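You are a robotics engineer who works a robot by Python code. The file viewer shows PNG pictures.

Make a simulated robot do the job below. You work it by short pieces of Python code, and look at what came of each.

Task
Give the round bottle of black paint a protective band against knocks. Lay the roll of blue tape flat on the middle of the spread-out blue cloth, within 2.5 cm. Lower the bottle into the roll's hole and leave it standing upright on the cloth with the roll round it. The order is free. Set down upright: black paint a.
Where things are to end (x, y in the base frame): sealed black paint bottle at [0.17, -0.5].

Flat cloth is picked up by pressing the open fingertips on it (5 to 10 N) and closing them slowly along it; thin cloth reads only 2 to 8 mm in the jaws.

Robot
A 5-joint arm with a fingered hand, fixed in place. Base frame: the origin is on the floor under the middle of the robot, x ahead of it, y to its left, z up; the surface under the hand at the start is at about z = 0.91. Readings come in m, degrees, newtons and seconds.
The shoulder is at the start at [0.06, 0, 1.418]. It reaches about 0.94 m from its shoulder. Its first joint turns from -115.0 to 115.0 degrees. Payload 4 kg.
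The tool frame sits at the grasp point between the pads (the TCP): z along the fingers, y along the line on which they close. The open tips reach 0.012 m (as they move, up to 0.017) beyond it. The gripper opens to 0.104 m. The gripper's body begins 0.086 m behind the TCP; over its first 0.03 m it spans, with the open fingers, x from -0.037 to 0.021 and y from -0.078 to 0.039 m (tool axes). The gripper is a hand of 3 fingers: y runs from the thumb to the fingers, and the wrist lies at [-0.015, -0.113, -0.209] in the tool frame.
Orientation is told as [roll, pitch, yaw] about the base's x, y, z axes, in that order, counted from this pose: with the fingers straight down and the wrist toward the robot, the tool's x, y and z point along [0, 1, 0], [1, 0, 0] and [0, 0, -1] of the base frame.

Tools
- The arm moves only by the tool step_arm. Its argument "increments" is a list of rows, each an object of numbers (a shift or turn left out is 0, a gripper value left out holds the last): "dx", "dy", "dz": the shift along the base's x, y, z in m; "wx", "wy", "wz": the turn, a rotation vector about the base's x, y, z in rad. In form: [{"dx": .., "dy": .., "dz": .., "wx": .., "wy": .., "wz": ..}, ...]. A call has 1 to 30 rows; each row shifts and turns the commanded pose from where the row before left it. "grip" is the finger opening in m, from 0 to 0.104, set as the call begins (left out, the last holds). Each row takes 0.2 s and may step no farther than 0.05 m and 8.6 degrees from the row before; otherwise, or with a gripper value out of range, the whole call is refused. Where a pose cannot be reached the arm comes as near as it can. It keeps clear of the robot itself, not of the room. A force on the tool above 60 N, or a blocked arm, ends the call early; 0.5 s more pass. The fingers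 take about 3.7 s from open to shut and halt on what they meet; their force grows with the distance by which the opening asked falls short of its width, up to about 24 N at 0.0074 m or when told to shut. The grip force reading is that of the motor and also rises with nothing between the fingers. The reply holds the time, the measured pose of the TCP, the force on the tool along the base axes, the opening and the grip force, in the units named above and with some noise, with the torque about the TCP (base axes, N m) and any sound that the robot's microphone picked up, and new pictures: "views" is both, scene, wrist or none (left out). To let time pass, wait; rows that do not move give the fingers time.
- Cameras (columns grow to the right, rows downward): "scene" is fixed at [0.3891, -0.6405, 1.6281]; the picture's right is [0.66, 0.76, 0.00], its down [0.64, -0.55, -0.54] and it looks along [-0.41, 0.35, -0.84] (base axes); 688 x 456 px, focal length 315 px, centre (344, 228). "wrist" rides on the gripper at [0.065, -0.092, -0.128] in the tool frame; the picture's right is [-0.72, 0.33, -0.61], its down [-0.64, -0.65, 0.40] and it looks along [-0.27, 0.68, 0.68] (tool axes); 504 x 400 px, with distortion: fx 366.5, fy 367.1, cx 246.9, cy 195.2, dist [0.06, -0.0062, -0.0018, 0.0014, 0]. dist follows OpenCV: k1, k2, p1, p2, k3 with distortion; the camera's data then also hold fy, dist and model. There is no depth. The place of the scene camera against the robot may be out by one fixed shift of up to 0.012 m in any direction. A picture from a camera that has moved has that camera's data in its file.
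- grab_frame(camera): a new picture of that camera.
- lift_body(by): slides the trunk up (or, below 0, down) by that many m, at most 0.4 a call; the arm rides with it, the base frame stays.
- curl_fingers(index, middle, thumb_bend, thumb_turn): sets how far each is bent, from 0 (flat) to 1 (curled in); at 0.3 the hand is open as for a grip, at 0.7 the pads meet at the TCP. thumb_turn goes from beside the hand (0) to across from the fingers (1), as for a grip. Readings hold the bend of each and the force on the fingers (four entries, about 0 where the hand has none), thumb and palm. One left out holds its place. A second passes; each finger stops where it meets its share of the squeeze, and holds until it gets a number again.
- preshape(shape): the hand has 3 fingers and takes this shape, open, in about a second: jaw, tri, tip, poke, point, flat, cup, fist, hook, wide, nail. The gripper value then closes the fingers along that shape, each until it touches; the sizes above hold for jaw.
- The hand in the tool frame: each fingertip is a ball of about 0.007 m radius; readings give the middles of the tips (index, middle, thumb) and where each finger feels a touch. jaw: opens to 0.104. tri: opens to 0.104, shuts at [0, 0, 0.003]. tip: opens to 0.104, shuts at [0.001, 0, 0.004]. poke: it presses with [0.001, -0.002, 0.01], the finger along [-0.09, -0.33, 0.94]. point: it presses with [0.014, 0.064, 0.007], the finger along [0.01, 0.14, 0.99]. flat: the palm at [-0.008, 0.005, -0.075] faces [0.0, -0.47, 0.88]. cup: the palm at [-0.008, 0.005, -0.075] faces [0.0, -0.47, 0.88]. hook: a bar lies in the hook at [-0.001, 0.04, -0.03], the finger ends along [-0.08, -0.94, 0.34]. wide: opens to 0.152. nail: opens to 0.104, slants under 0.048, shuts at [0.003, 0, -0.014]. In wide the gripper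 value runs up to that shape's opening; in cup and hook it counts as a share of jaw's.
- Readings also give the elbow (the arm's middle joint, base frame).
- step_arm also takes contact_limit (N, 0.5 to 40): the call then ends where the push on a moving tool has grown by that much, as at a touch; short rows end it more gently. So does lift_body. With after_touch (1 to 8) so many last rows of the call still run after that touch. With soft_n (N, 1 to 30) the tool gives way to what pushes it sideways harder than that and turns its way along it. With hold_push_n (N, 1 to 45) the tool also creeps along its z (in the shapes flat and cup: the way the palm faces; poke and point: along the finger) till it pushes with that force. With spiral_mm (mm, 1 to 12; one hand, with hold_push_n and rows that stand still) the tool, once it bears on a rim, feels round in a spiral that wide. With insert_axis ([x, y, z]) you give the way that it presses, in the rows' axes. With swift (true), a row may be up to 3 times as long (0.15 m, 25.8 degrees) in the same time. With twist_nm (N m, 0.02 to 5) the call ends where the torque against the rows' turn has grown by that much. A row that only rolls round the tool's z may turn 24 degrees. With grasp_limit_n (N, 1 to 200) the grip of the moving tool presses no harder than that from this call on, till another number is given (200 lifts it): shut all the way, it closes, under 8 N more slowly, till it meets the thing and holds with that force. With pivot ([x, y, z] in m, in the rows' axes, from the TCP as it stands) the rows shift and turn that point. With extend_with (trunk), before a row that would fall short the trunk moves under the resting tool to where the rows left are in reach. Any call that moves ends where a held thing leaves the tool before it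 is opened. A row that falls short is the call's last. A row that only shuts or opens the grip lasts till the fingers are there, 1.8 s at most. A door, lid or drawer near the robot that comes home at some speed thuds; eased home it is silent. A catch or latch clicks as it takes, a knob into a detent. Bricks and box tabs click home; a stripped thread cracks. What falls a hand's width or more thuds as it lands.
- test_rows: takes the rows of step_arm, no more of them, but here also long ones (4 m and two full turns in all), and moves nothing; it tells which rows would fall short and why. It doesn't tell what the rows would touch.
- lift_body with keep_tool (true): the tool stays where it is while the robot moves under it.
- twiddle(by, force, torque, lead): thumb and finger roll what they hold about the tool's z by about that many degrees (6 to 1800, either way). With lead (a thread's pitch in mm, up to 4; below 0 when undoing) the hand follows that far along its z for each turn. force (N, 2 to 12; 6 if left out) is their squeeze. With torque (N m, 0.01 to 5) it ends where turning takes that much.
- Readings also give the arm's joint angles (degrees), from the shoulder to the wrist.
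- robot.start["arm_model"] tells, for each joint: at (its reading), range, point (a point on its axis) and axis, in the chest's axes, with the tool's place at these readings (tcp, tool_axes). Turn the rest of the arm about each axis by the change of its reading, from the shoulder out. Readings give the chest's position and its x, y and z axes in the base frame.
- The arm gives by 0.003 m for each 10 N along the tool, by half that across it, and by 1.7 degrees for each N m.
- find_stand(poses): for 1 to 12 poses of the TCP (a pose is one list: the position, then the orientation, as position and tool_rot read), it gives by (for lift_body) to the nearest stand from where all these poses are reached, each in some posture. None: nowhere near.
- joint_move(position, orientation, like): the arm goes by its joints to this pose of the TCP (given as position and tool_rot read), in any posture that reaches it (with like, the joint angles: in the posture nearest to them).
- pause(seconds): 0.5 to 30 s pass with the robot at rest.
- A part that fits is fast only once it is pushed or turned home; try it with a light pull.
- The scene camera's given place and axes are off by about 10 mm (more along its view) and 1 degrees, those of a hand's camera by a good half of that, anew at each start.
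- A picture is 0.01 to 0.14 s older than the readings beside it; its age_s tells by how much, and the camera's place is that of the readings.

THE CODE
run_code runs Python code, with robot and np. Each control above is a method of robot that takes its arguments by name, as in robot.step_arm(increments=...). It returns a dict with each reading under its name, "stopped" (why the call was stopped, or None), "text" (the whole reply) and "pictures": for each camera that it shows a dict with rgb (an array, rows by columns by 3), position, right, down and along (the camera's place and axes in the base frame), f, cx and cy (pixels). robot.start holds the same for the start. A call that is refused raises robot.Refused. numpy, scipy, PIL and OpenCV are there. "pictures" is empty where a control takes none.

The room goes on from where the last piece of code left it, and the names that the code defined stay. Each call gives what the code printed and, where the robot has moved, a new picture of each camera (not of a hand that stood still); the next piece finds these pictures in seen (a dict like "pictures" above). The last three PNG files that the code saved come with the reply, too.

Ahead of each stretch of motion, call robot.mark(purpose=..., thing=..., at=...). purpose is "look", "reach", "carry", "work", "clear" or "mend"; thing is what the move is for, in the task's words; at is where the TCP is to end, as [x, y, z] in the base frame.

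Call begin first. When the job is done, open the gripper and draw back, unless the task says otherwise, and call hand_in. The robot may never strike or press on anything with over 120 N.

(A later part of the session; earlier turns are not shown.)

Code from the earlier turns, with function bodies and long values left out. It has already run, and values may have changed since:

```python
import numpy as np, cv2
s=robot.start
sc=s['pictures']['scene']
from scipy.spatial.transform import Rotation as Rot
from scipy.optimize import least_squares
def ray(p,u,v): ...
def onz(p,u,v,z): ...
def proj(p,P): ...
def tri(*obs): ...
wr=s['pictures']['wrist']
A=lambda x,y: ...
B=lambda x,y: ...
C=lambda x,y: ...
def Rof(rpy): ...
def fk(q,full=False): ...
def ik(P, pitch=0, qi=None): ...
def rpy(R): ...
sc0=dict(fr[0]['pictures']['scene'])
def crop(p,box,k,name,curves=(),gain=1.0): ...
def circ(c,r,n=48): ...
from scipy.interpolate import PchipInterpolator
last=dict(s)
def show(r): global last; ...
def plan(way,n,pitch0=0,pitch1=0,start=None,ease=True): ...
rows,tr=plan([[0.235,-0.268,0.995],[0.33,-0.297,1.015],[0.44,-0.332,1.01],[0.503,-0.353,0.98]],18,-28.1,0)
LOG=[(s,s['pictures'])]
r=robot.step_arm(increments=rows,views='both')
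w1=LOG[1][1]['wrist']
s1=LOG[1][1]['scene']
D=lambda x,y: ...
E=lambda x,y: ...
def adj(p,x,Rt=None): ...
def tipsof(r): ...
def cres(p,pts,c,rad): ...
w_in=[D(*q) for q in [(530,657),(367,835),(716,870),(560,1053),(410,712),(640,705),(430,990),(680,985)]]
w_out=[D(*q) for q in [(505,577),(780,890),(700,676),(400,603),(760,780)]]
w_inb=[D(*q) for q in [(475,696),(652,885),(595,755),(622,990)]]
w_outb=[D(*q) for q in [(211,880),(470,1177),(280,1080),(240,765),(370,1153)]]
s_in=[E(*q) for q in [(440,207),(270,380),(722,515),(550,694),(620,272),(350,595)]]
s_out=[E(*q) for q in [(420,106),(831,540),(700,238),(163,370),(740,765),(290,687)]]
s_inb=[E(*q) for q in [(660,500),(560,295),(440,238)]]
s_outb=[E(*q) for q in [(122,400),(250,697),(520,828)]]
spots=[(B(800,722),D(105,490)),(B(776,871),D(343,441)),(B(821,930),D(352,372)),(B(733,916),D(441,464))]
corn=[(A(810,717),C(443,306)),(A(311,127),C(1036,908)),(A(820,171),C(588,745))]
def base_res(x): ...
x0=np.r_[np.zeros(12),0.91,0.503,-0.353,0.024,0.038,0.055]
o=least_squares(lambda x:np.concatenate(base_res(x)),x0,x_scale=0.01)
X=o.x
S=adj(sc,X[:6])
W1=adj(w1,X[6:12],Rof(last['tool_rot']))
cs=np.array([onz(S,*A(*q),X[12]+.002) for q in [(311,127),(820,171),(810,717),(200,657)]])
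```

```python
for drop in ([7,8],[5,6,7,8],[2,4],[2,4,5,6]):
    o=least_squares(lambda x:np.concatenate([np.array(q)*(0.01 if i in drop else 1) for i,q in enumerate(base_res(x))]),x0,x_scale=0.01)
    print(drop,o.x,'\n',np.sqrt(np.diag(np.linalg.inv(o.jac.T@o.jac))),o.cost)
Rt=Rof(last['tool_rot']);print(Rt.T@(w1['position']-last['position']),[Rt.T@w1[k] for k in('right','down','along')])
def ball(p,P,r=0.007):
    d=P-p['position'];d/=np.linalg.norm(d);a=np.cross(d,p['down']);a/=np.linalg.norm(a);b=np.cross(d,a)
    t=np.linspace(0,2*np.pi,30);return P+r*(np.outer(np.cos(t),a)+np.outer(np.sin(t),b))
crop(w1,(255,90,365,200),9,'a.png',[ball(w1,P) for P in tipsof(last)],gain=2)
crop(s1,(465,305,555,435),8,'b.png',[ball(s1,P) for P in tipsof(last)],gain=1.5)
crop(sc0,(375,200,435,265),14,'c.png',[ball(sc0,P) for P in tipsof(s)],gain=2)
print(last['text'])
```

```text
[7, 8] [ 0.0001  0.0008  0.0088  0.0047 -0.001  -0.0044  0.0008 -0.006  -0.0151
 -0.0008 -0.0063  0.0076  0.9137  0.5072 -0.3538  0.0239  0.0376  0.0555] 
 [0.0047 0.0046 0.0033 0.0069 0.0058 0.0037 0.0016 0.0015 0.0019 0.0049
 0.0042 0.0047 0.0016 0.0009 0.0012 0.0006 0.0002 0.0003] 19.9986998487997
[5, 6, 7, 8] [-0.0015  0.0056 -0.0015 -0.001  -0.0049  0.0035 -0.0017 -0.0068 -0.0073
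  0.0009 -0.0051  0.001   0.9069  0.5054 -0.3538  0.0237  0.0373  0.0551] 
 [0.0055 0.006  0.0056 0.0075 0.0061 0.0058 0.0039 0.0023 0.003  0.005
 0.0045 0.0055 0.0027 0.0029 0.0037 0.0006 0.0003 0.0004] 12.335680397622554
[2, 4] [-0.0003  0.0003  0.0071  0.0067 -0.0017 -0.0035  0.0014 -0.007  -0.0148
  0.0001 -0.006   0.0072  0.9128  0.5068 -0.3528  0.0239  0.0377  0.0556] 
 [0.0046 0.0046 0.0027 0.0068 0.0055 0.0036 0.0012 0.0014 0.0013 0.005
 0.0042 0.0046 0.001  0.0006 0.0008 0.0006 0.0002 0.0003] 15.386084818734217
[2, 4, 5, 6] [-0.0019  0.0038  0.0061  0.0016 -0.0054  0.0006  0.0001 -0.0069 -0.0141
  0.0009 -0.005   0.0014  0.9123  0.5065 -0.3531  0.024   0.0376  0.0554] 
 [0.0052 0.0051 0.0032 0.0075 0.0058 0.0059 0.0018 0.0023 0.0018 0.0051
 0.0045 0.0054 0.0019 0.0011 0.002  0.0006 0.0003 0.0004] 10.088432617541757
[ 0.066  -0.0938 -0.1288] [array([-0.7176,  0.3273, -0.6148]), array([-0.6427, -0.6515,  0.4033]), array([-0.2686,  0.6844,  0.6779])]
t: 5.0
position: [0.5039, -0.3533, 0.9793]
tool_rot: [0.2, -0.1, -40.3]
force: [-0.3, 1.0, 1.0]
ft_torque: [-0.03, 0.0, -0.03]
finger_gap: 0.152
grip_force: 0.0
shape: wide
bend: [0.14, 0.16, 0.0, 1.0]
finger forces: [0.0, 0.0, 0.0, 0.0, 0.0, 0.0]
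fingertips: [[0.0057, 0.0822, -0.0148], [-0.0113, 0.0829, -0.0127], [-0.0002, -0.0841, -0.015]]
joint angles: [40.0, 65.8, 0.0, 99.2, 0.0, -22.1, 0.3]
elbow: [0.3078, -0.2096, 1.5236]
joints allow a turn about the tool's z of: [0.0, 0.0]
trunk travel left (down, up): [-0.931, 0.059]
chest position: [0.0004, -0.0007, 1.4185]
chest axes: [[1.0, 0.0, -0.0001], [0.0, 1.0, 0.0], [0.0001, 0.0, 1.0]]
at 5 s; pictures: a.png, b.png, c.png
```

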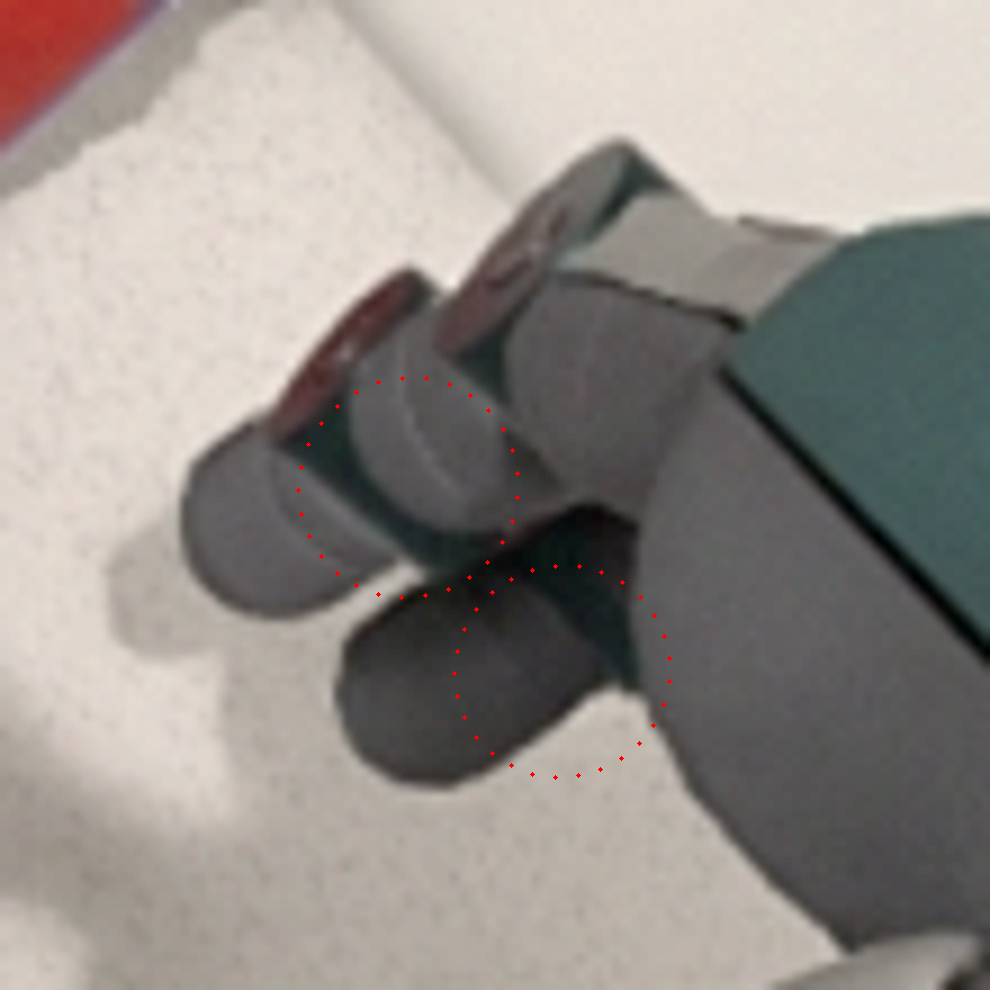

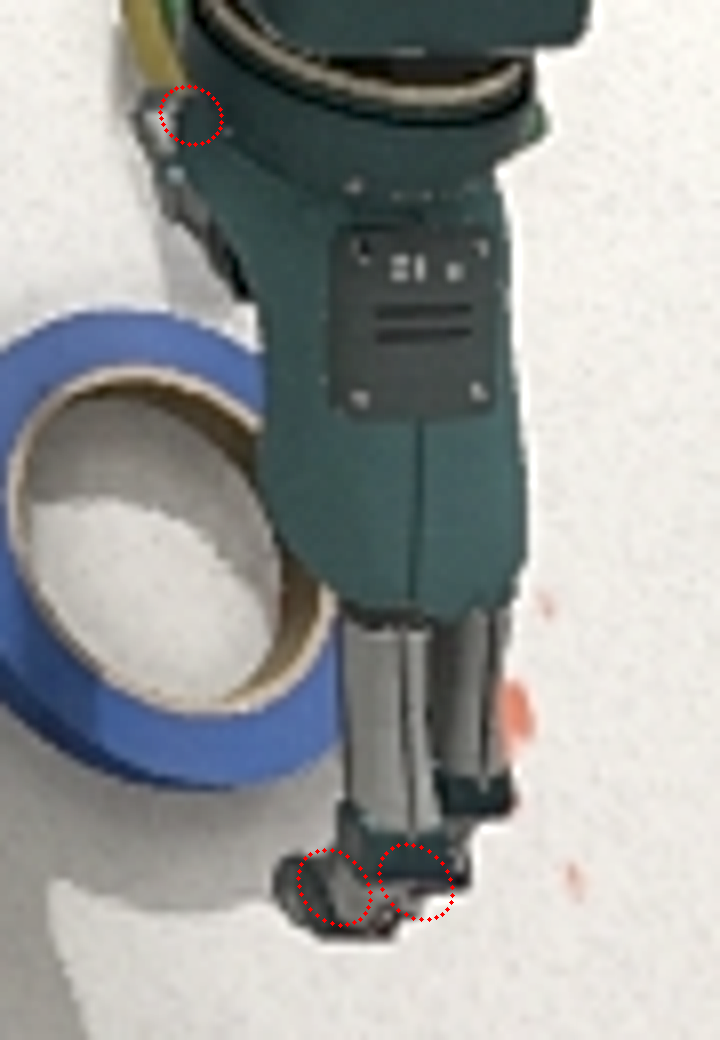

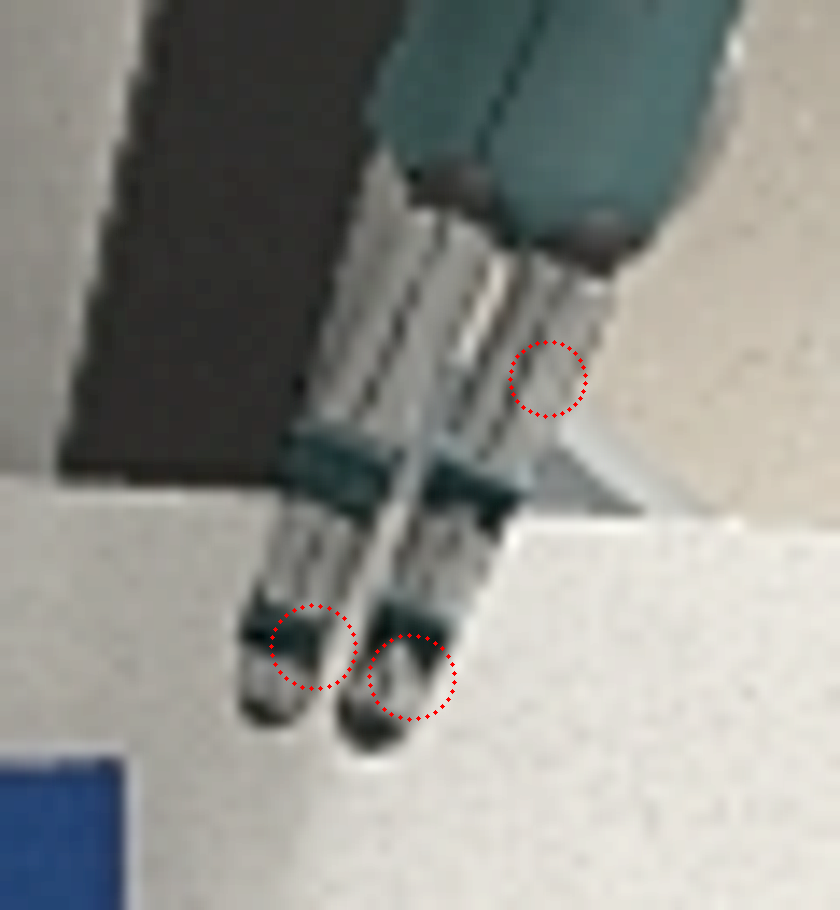

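```python
robot.mark(purpose='reach',thing='roll of blue tape',at=[0.5074,-0.3522,0.9245])
rows,tr=plan([[0.5074,-0.3522,0.9245]],8)
r=robot.step_arm(increments=rows,grip=0.138,contact_limit=8,views='both');show(r)
LOG.append((r,r['pictures']))
def W(r): return adj(r['pictures']['wrist'],X[6:12],Rof(r['tool_rot']))
def SS(r): return adj(r['pictures']['scene'],X[:6])
top=[X[13],X[14],X[12]+X[15]]
crop(W(r),(0,0,504,400),3,'b.png',[circ(top,X[16]),circ(top,X[17])],gain=1.4)
crop(SS(r),(430,300,560,430),8,'a.png',gain=1.4)
```

```text
stopped None
t 8.2
position [0.5077, -0.3535, 0.9255]
tool_rot [-0.2, 0.0, -39.6]
force [-0.7, -0.3, 0.5]
ft_torque [0.01, -0.04, 0.0]
finger_gap 0.1374
grip_force 0.1
bend [0.2, 0.2, 0.0, 1.0]
finger forces [0.0, 0.0, 0.1, 0.1, 0.0, 0.1]
fingertips [[0.0066, 0.0757, -0.0081], [-0.0113, 0.076, -0.0075], [-0.0001, -0.0763, -0.0091]]
joint angles [39.8, 74.8, 0.0, 91.8, 0.0, -23.6, -0.4]
chest position [0.0004, -0.0006, 1.4185]
{"joints allow a turn about the tool's z of": [0.0, 0.0]}
at 8 s; pictures: scene, wrist, b.png, a.png
```

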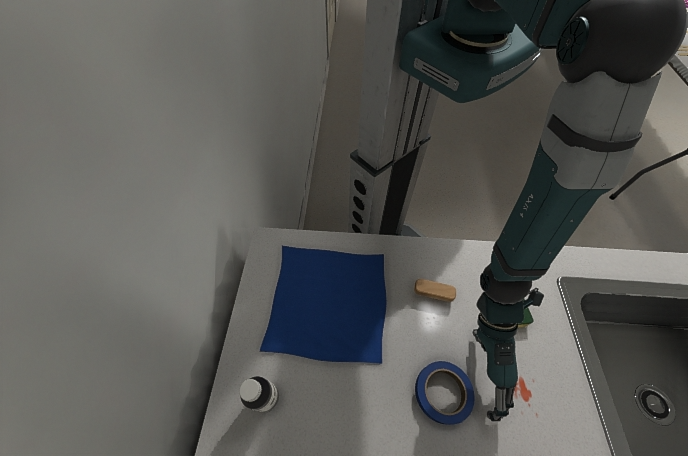

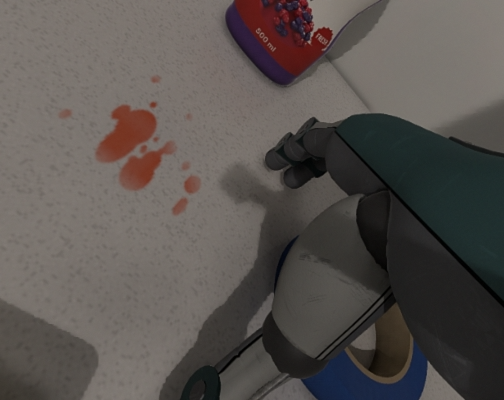

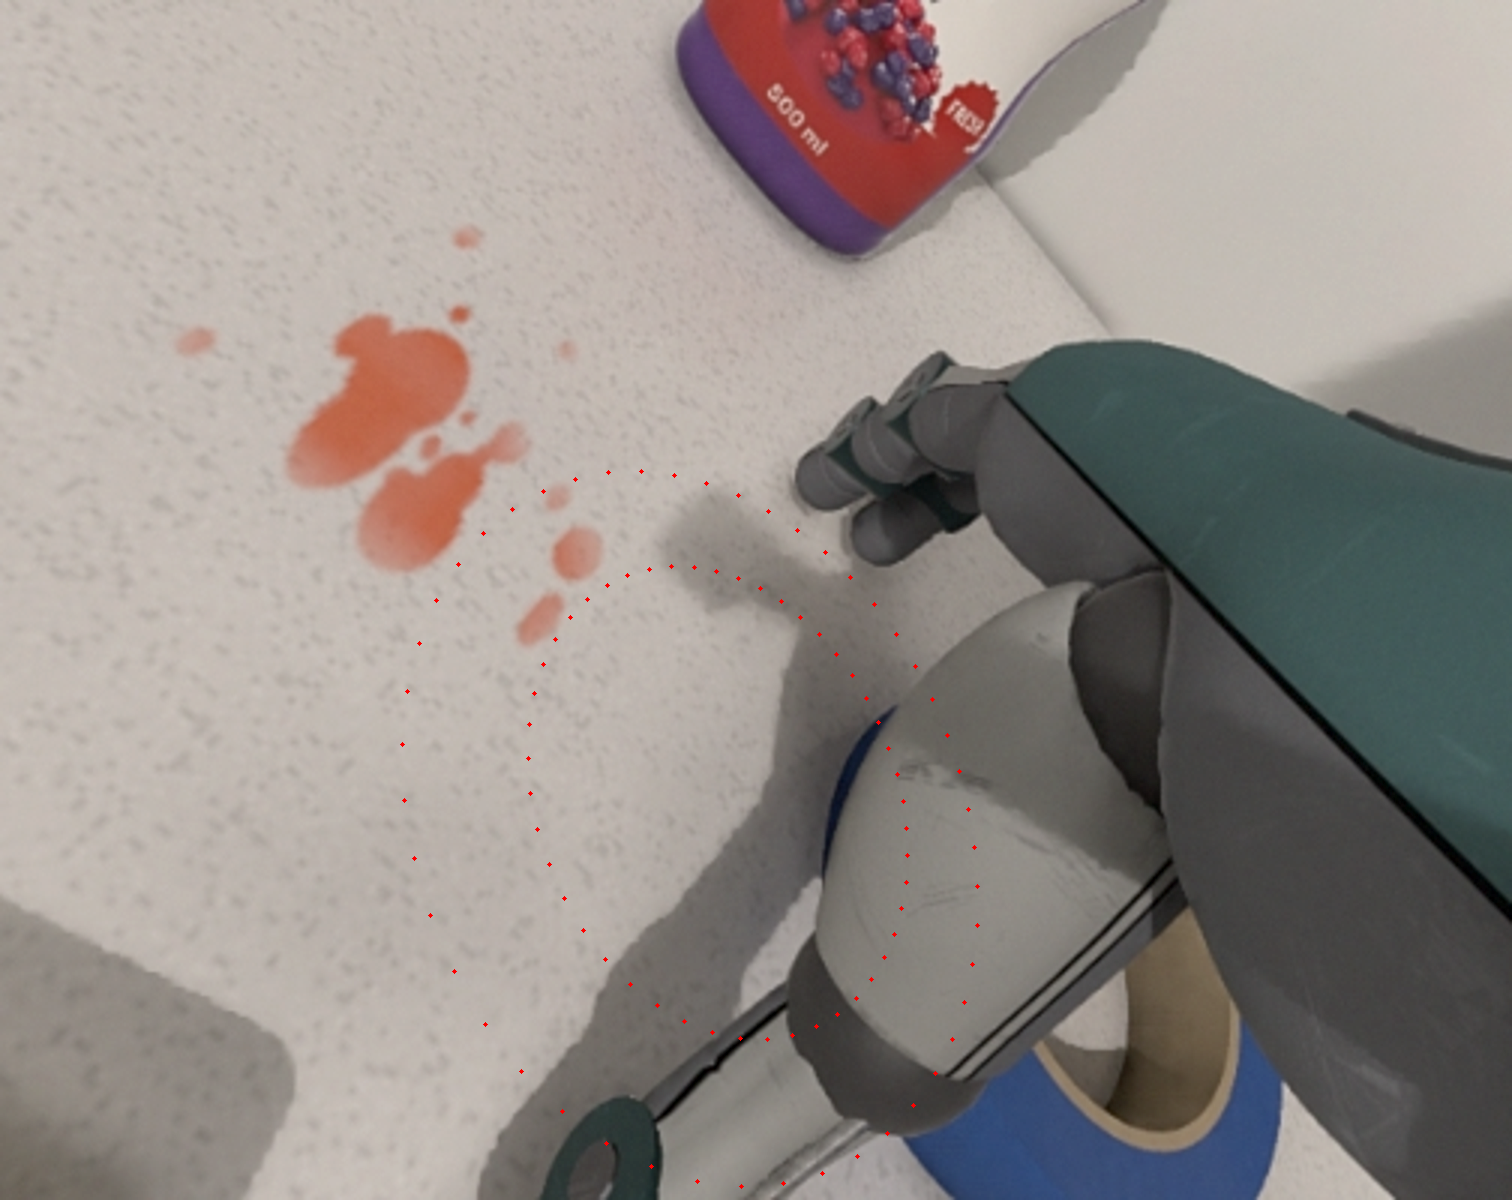

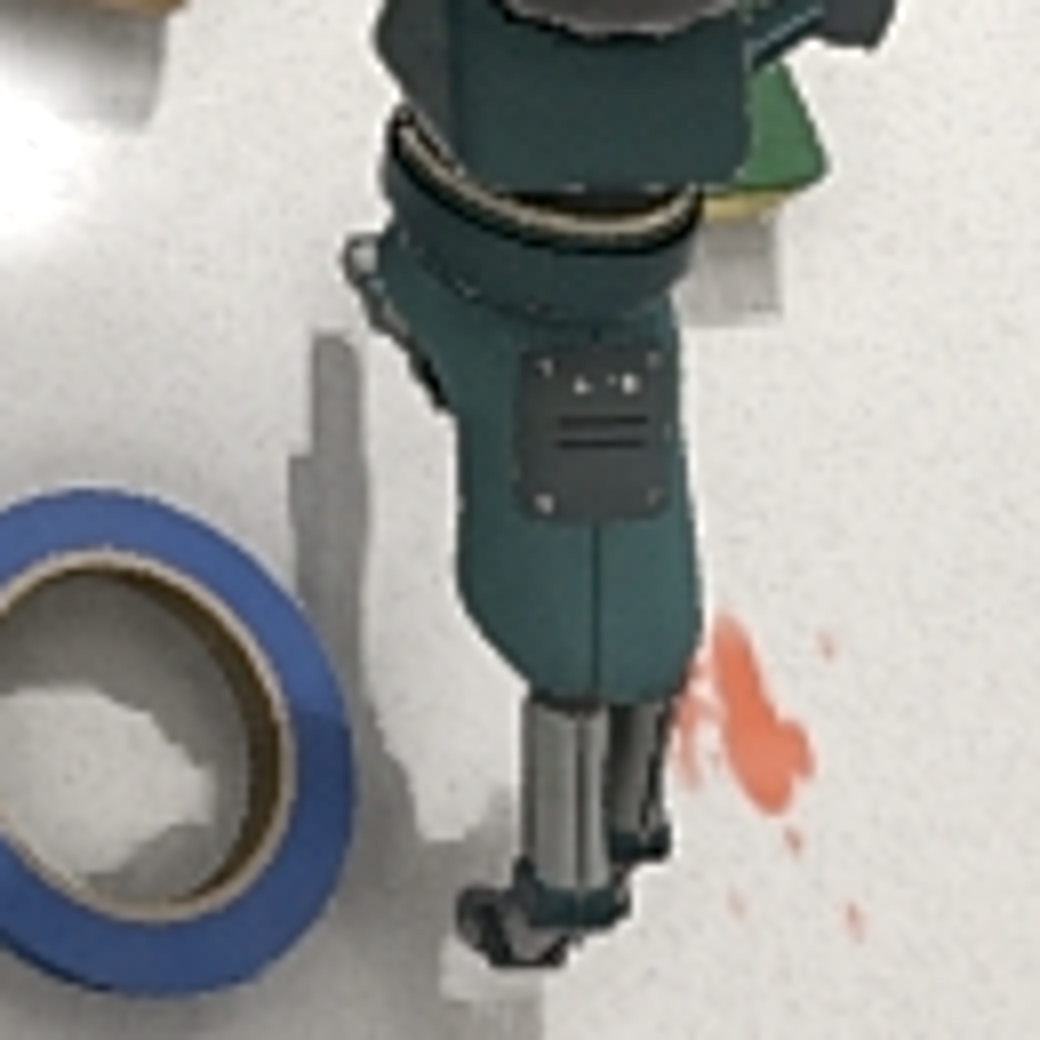

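```python
print(last['text'])
import time
def roll_edges(p,c,zt,ri,ro,h):
    # centroid of the cardboard core's light top rim, by a circle fit on its plane
    a=p['rgb'].astype(float);pts=[]
    from scipy.ndimage import map_coordinates
    blue=a[...,2]-a[...,0]
    for it in range(3):
        pts=[]
        for t in np.linspace(0,2*np.pi,60,endpoint=False):
            rr=np.linspace(0.032,0.05,73);P=np.c_[c[0]+rr*np.cos(t),c[1]+rr*np.sin(t),np.full(73,zt+h)]
            uv=proj(p,P);b=map_coordinates(blue,[uv[:,1],uv[:,0]],order=1)
            if b.max()-b.min()<15: continue
            th=(b.max()+b.min())/2;i=np.argmax(b>th)
            if i>0:pts.append(P[i,:2])
        pts=np.array(pts)
        o=least_squares(lambda x:np.linalg.norm(pts-x[:2],axis=1)-x[2],[c[0],c[1],0.04],loss='soft_l1',f_scale=0.0005);c=o.x
    return c,len(pts),np.std(o.fun)
zt,h,ri,ro=X[12],X[15],X[16],X[17]
print('before',roll_edges(adj(sc0,X[:6]),[0.5065,-0.353],zt,ri,ro,h))
g=onz(SS(last),446,392,zt+h)
print('after',roll_edges(SS(last),g,zt,ri,ro,h))
time.sleep(0.5)
f=robot.grab_frame(camera='scene');print('now',roll_edges(SS(f),g,zt,ri,ro,h))
# add the second wrist view to the fit
w2=LOG[2][1]['wrist'];r2=LOG[2][0]
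sp12=[(D(105,490),D(197,341)),(D(343,441),D(460,314)),(D(352,372),D(468,238)),(D(441,464),D(567,350)),(D(347,534),D(468,418)),(D(312,561),D(431,447))]
def res2(x):
    R=base_res(x);W1=adj(w1,x[6:12],Rof(LOG[1][0]['tool_rot']));W2=adj(adj(w2,x[18:24]),x[6:12],Rof(r2['tool_rot']))
    R+=[x[18:21]/0.0005,x[21:24]/0.002]
    for a,b in sp12:R+=[(proj(W2,onz(W1,*a,x[12]))[0]-b)/0.6]
    return R
for drop in ([],[5,6,7,8]):
    o=least_squares(lambda x:np.concatenate([np.array(q)*(0.01 if i in drop else 1) for i,q in enumerate(res2(x))]),np.r_[X[:18],np.zeros(6)],x_scale=0.01)
    print(drop,o.x,o.cost)
crop(SS(f),(400,260,560,440),6,'a.png',gain=1.3)
```

```text
t: 8.2
position: [0.5077, -0.3535, 0.9255]
tool_rot: [-0.2, 0.0, -39.6]
force: [-0.7, -0.3, 0.5]
ft_torque: [0.01, -0.04, 0.0]
finger_gap: 0.1374
grip_force: 0.1
shape: wide
bend: [0.2, 0.2, 0.0, 1.0]
finger forces: [0.0, 0.0, 0.1, 0.1, 0.0, 0.1]
fingertips: [[0.0066, 0.0757, -0.0081], [-0.0113, 0.076, -0.0075], [-0.0001, -0.0763, -0.0091]]
joint angles: [39.8, 74.8, 0.0, 91.8, 0.0, -23.6, -0.4]
elbow: [0.3188, -0.2153, 1.4704]
joints allow a turn about the tool's z of: [0.0, 0.0]
trunk travel left (down, up): [-0.931, 0.059]
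chest position: [0.0004, -0.0006, 1.4185]
chest axes: [[1.0, 0.0, -0.0001], [0.0, 1.0, 0.0], [0.0001, 0.0, 1.0]]
before (array([ 0.507 , -0.3533,  0.0417]), 60, np.float64(0.00014497517977044827))
after (array([ 0.4752, -0.4435,  0.0417]), 60, np.float64(0.00012426783211679518))
now (array([ 0.4752, -0.4435,  0.0417]), 60, np.float64(0.00013723445779957957))
[] [ 0.0005  0.0011  0.0069  0.0053 -0.0009 -0.0036  0.0011 -0.0067 -0.0136
 -0.0022 -0.006   0.0076  0.9127  0.507  -0.3531  0.0237  0.0376  0.0554
 -0.0003 -0.0001 -0.0001 -0.0002  0.0011 -0.0002] 21.874903902345487
[5, 6, 7, 8] [-0.0014  0.0059 -0.0017 -0.0008 -0.0051  0.0034 -0.0015 -0.007  -0.0071
 -0.0006 -0.0046  0.0009  0.907   0.5055 -0.3536  0.0237  0.0373  0.0551
 -0.0003  0.     -0.     -0.0001  0.0008 -0.0001] 13.536795911662205
at 8 s; pictures: a.png
```

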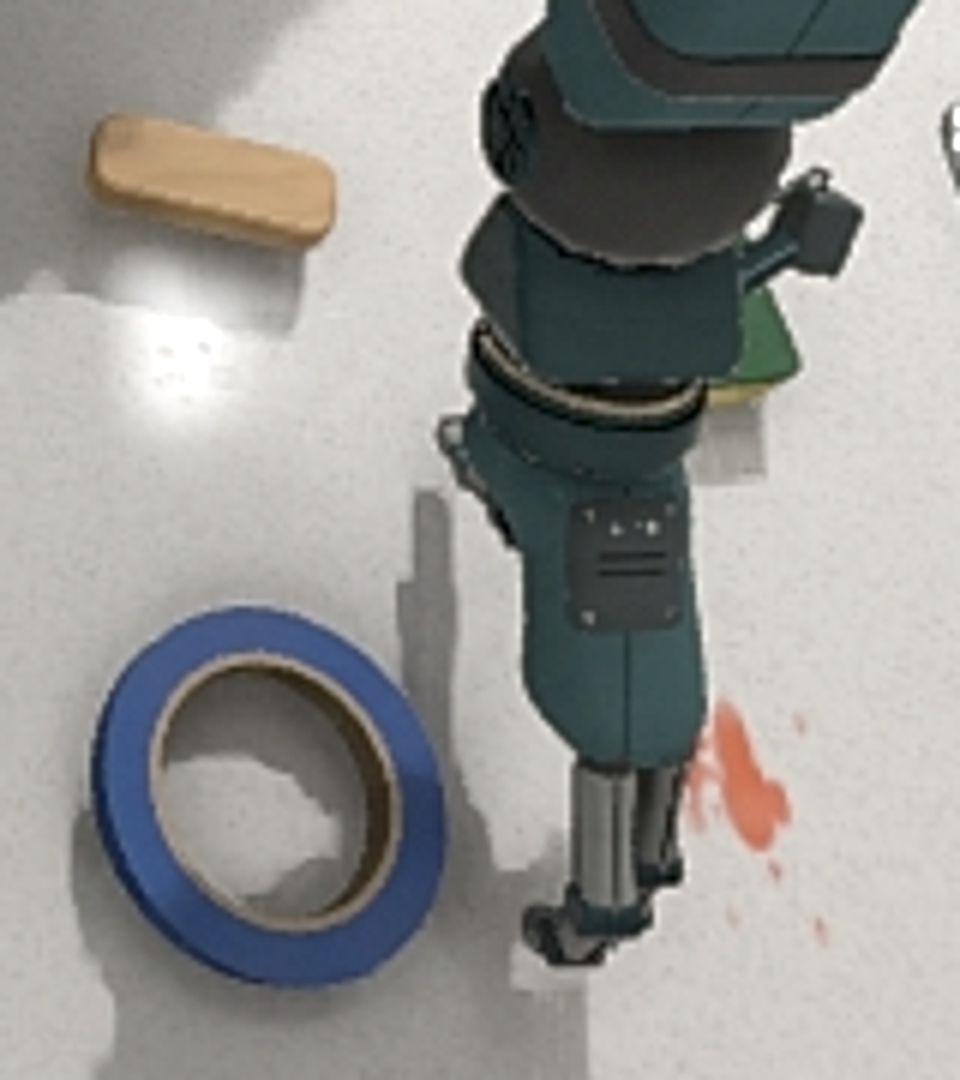

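```python
c=np.array([0.4750,-0.4435]);q,Rg,_=ik(np.r_[c,0.924]);G=np.r_[c,0.924]+0.0014*Rg[:,0]
robot.mark(purpose='mend',thing='roll of blue tape',at=G.tolist())
P0=np.array(last['position'])
mid=lambda u,z:np.r_[(P0+(G-P0)*u)[:2],z]
rows,tr=plan([mid(0.2,0.947),mid(0.6,0.958),mid(1,0.947)],8)
r=robot.step_arm(increments=rows,views='both');show(r);LOG.append((r,r['pictures']))
cc=roll_edges(SS(r),c,zt,ri,ro,h);print(cc)
if np.linalg.norm(cc[0][:2]-c)<0.003 and not r['stopped']:
    robot.mark(purpose='reach',thing='roll of blue tape',at=G.tolist())
    rows,tr=plan([G],4)
    r=robot.step_arm(increments=rows,contact_limit=8,views='both');show(r);LOG.append((r,r['pictures']))
    print(roll_edges(SS(r),c,zt,ri,ro,h))
top=np.r_[c,zt+h]
crop(W(r),(0,0,504,400),3,'b.png',[circ(top,ri),circ(top,ro)],gain=1.4)
crop(SS(r),(400,320,530,450),8,'a.png',gain=1.4)
```

```text
stopped None
t 10.2
position [0.4744, -0.4425, 0.9465]
tool_rot [-0.1, 0.3, -48.3]
force [-0.1, 0.1, -0.2]
ft_torque [0.0, -0.02, 0.01]
finger_gap 0.1374
grip_force 0.0
bend [0.2, 0.21, 0.0, 1.0]
finger forces [0.0, 0.0, 0.1, 0.0, 0.1, 0.0]
fingertips [[0.0066, 0.0757, -0.0081], [-0.0113, 0.076, -0.0075], [-0.0001, -0.0763, -0.0091]]
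joint angles [48.3, 73.9, 0.0, 85.9, 0.0, -16.5, -0.2]
chest position [0.0003, -0.0007, 1.4185]
{"joints allow a turn about the tool's z of": [0.0, 0.0]}
(array([ 0.4751, -0.4437,  0.0415]), 32, np.float64(0.00018591703815025603))
stopped None
t 11.6
position [0.4777, -0.4424, 0.9228]
tool_rot [0.0, -0.2, -48.1]
force [-0.3, -0.3, 0.3]
ft_torque [-0.01, 0.01, 0.0]
finger_gap 0.1374
grip_force 0.1
bend [0.2, 0.21, 0.0, 1.0]
finger forces [0.0, 0.0, 0.1, 0.0, 0.1, 0.0]
fingertips [[0.0066, 0.0757, -0.0081], [-0.0113, 0.076, -0.0075], [-0.0001, -0.0763, -0.0091]]
joint angles [48.0, 77.7, 0.0, 82.8, 0.0, -17.7, 0.1]
chest position [0.0004, -0.0007, 1.4185]
{"joints allow a turn about the tool's z of": [0.0, 0.0]}
(array([ 0.4751, -0.4434,  0.0416]), 29, np.float64(0.00016811811264397876))
at 12 s; pictures: scene, wrist, b.png, a.png
```

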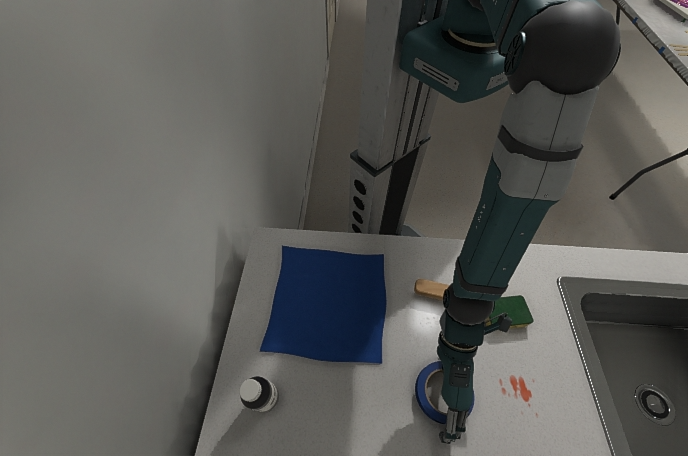

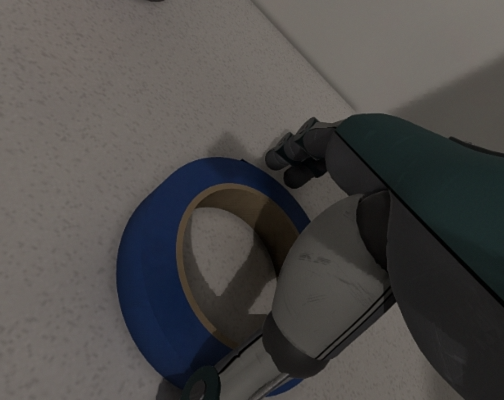

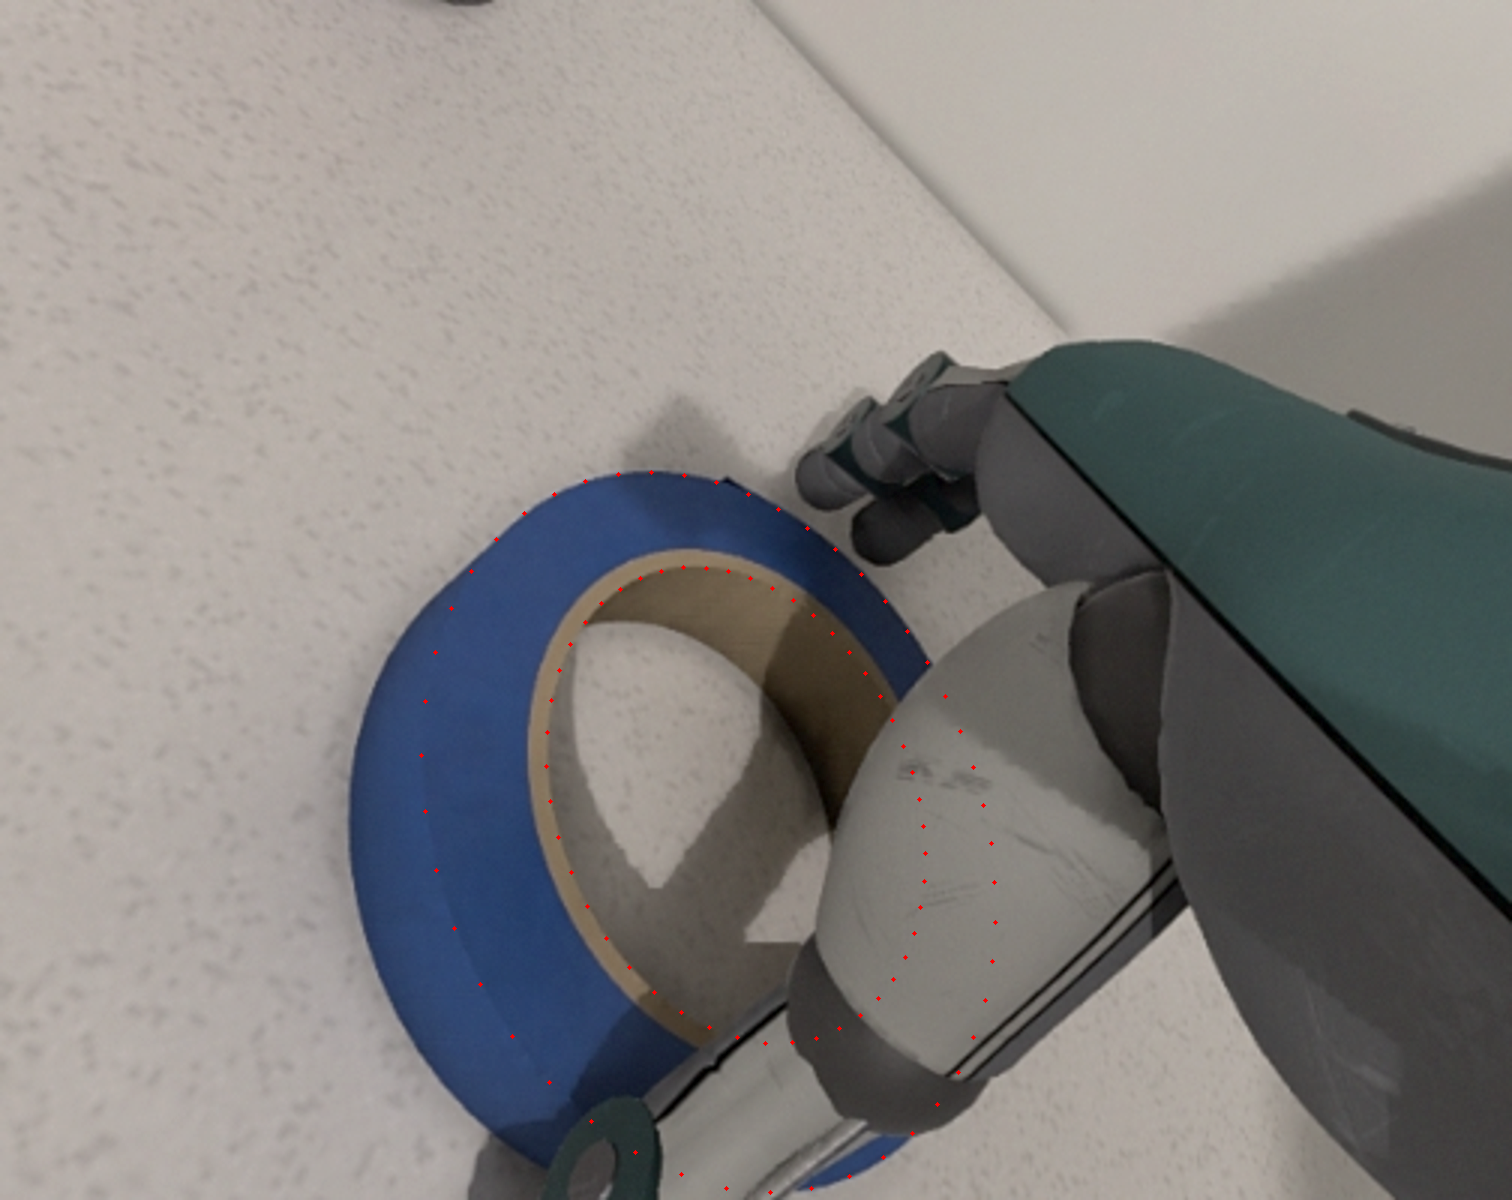

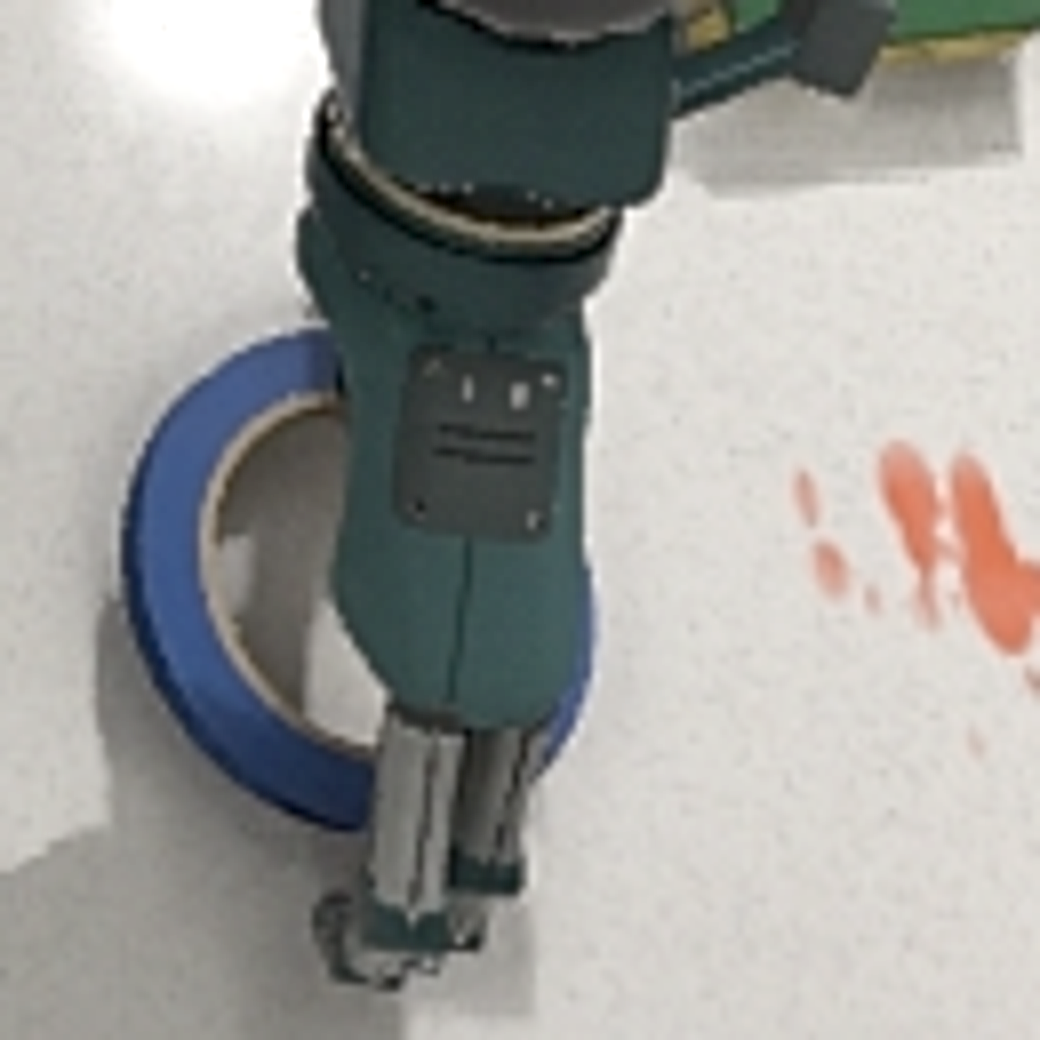

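```python
r=robot.step_arm(increments=[{}],grip=0.09,grasp_limit_n=14,views='both');show(r);LOG.append((r,r['pictures']));print(r['text'])
print(roll_edges(SS(r),c,zt,ri,ro,h))
crop(W(r),(0,0,504,400),3,'b.png',[circ(top,ri),circ(top,ro)],gain=1.4)
```

```text
stopped None
t 12.7
position [0.4788, -0.4419, 0.9249]
tool_rot [0.1, -0.7, -48.2]
force [0.2, -0.2, 3.2]
ft_torque [-0.11, -0.12, 0.04]
finger_gap 0.1166
grip_force 7.0
bend [0.3, 0.29, 0.0, 1.0]
finger forces [3.8, 0.0, 0.0, 0.0, 2.2, 0.1]
fingertips [[0.006, 0.0575, 0.0033], [-0.0106, 0.0605, 0.0021], [-0.0004, -0.0694, -0.0052]]
joint angles [48.0, 77.5, 0.0, 83.2, 0.0, -18.3, 0.1]
chest position [0.0002, -0.0005, 1.4185]
{'mean force': [0.05, -0.5, 1.74], 'touch': [[0.0047, 0.0453, -0.009], None, [-0.0019, -0.0625, -0.0104]], "joints allow a turn about the tool's z of": [0.0, 0.0]}
t: 12.7
position: [0.4788, -0.4419, 0.9249]
tool_rot: [0.1, -0.7, -48.2]
force: [0.2, -0.2, 3.2]
mean force: [0.05, -0.5, 1.74]
ft_torque: [-0.11, -0.12, 0.04]
finger_gap: 0.1166
grip_force: 7.0
shape: wide
bend: [0.3, 0.29, 0.0, 1.0]
finger forces: [3.8, 0.0, 0.0, 0.0, 2.2, 0.1]
fingertips: [[0.006, 0.0575, 0.0033], [-0.0106, 0.0605, 0.0021], [-0.0004, -0.0694, -0.0052]]
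touch: [[0.0047, 0.0453, -0.009], -, [-0.0019, -0.0625, -0.0104]]
joint angles: [48.0, 77.5, 0.0, 83.2, 0.0, -18.3, 0.1]
elbow: [0.2896, -0.2527, 1.4536]
joints allow a turn about the tool's z of: [0.0, 0.0]
trunk travel left (down, up): [-0.931, 0.059]
chest position: [0.0002, -0.0005, 1.4185]
chest axes: [[1.0, 0.0, 0.0001], [0.0, 1.0, -0.0001], [-0.0001, 0.0001, 1.0]]
(array([ 0.469 , -0.4394,  0.0416]), 30, np.float64(0.00016668542208087412))
at 13 s; pictures: scene, wrist, b.png
```

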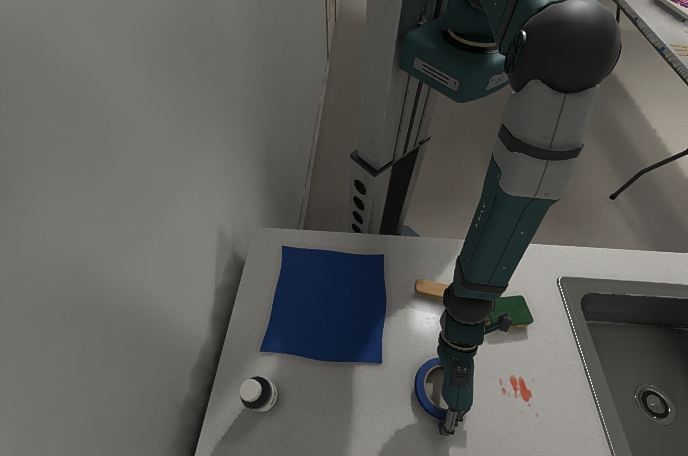

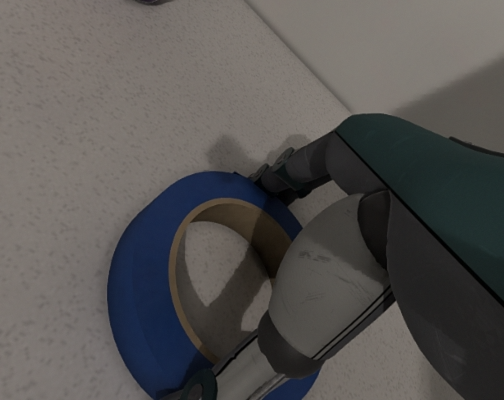

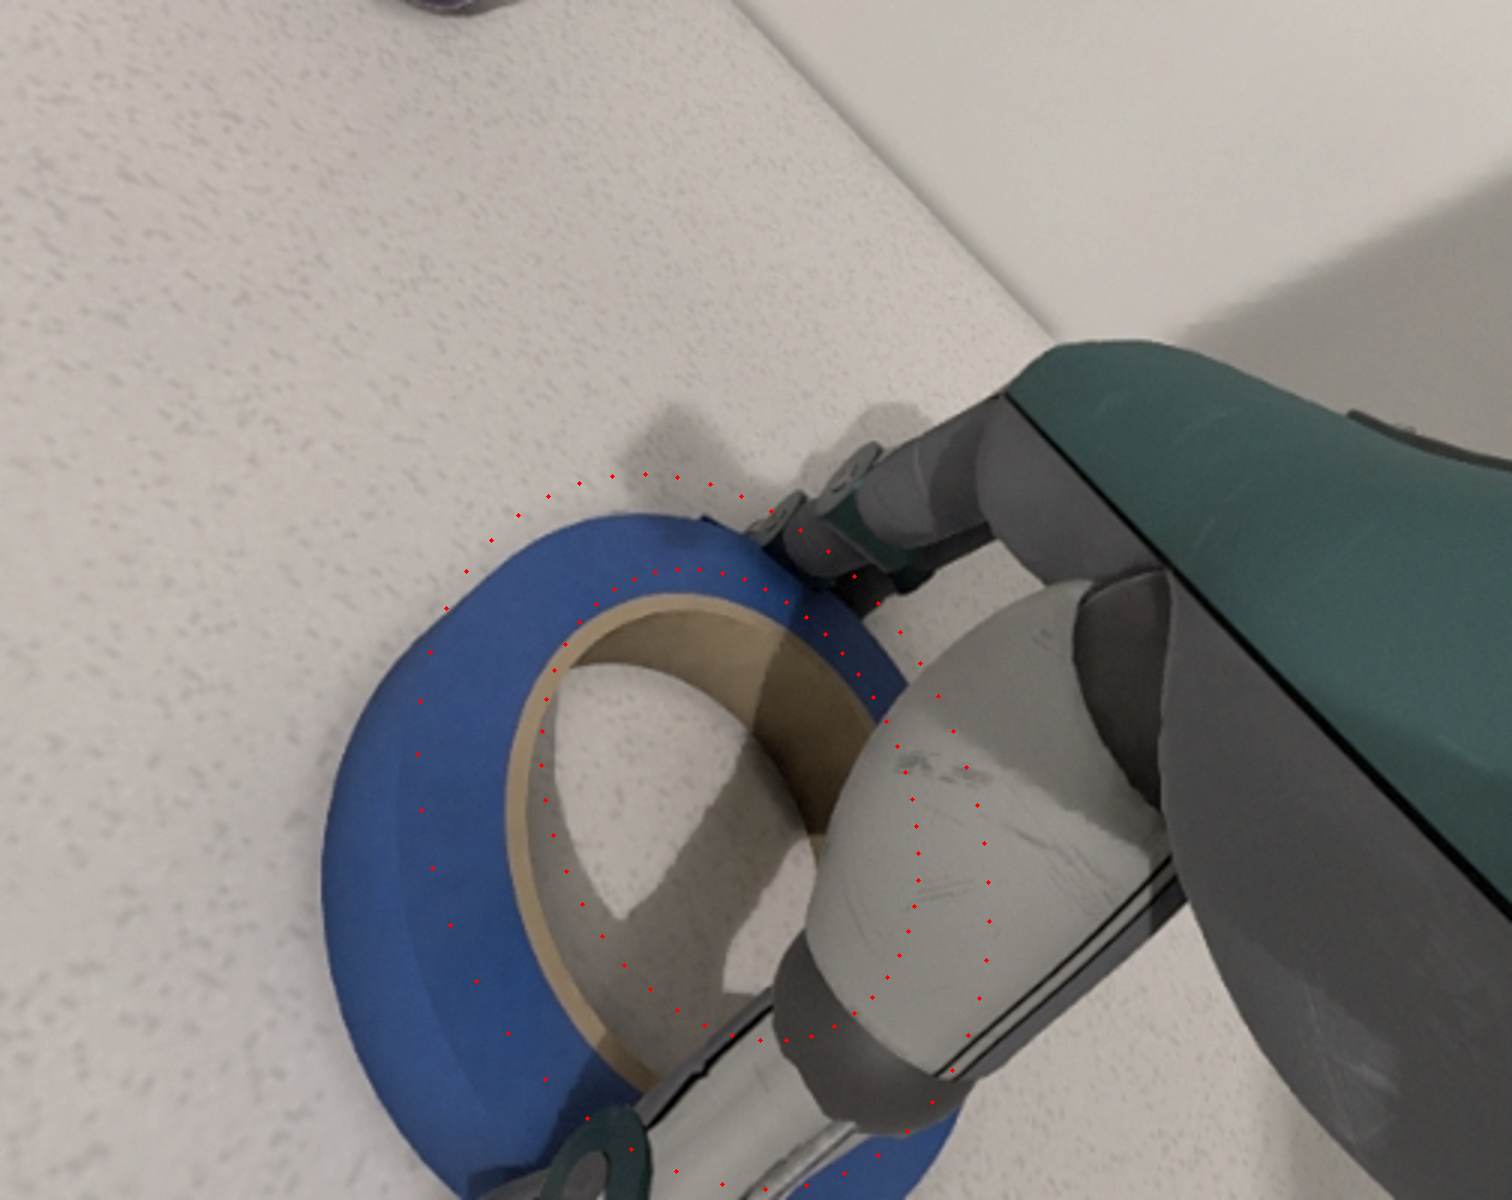

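```python
r=robot.pause(seconds=0.6);show(r)
f=robot.grab_frame(camera='scene');print(roll_edges(SS(f),c,zt,ri,ro,h))
```

```text
stopped None
t 13.3
position [0.4769, -0.4421, 0.9254]
tool_rot [0.0, -0.3, -48.2]
force [-0.3, -0.1, 5.6]
ft_torque [-0.04, -0.05, 0.04]
finger_gap 0.1096
grip_force 11.8
bend [0.29, 0.32, 0.18, 0.98]
finger forces [8.0, 1.8, 0.0, 0.0, 10.1, 0.0]
fingertips [[0.0062, 0.0599, 0.0018], [-0.0116, 0.0566, 0.004], [0.0003, -0.0631, -0.001]]
joint angles [48.0, 77.3, 0.0, 83.1, 0.0, -17.8, 0.1]
chest position [-0.0005, 0.0001, 1.4184]
{'mean force': [-1.19, 0.38, 4.62], 'touch': [[0.0055, 0.0499, -0.0089], [-0.0101, 0.0504, 0.004], [-0.0003, -0.0585, -0.0085]]}
(array([ 0.4712, -0.4423,  0.0415]), 30, np.float64(0.00017733357899863916))
at 13 s; pictures: scene, wrist
```

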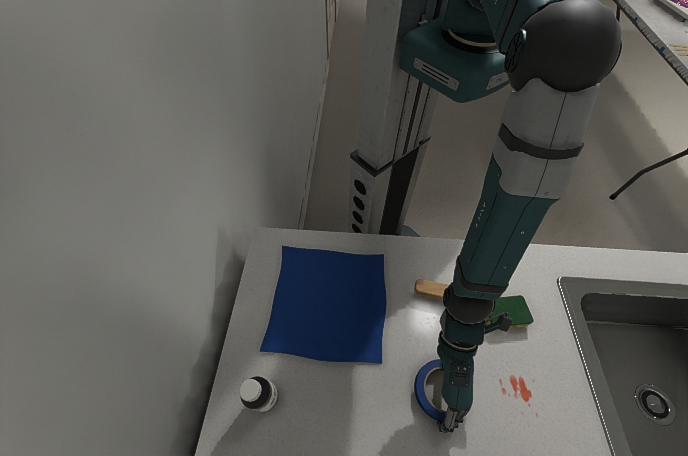

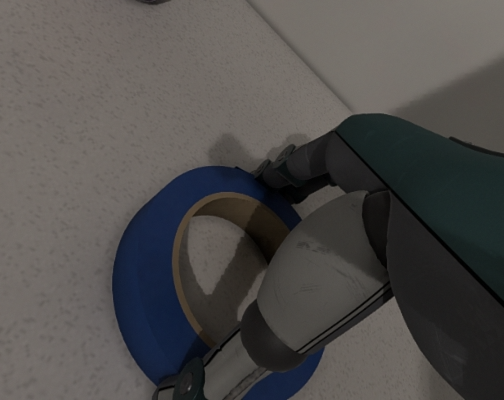

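```python
robot.mark(purpose='carry',thing='roll of blue tape',at=[0.173,-0.501,0.927])
st=dict(position=[0.4776,-0.4425,0.9240],tool_rot=[0,0,-48.1])
rows,tr=plan([[0.4765,-0.4428,0.936],[0.465,-0.446,0.955]],6,start=st)
r=robot.step_arm(increments=rows,views='both');show(r);LOG.append((r,r['pictures']))
Rt=Rof(r['tool_rot']);top=np.array(r['position'])+Rt@[-0.0044,-0.0036,-0.011]
crop(W(r),(0,0,504,400),3,'b.png',[circ(top,ri),circ(top,ro)],gain=1.4)
```

```text
stopped None
t 14.8
position [0.4644, -0.4456, 0.954]
tool_rot [-0.1, -0.3, -49.2]
force [-0.3, -0.4, -1.1]
ft_torque [0.01, 0.02, -0.04]
finger_gap 0.1095
grip_force 13.5
bend [0.31, 0.31, 0.38, 0.97]
finger forces [9.2, 5.2, 0.0, 0.1, 14.3, 0.0]
fingertips [[0.006, 0.0585, 0.0027], [-0.0116, 0.0566, 0.004], [0.0, -0.062, 0.0002]]
joint angles [49.2, 72.2, 0.0, 88.6, 0.0, -18.2, 0.0]
chest position [0.0, -0.001, 1.4174]
{'touch': [[0.0057, 0.0511, -0.0092], [-0.0098, 0.0523, 0.0043], [-0.0016, -0.0571, -0.0081]], "joints allow a turn about the tool's z of": [0.0, 0.0]}
at 15 s; pictures: scene, wrist, b.png
```

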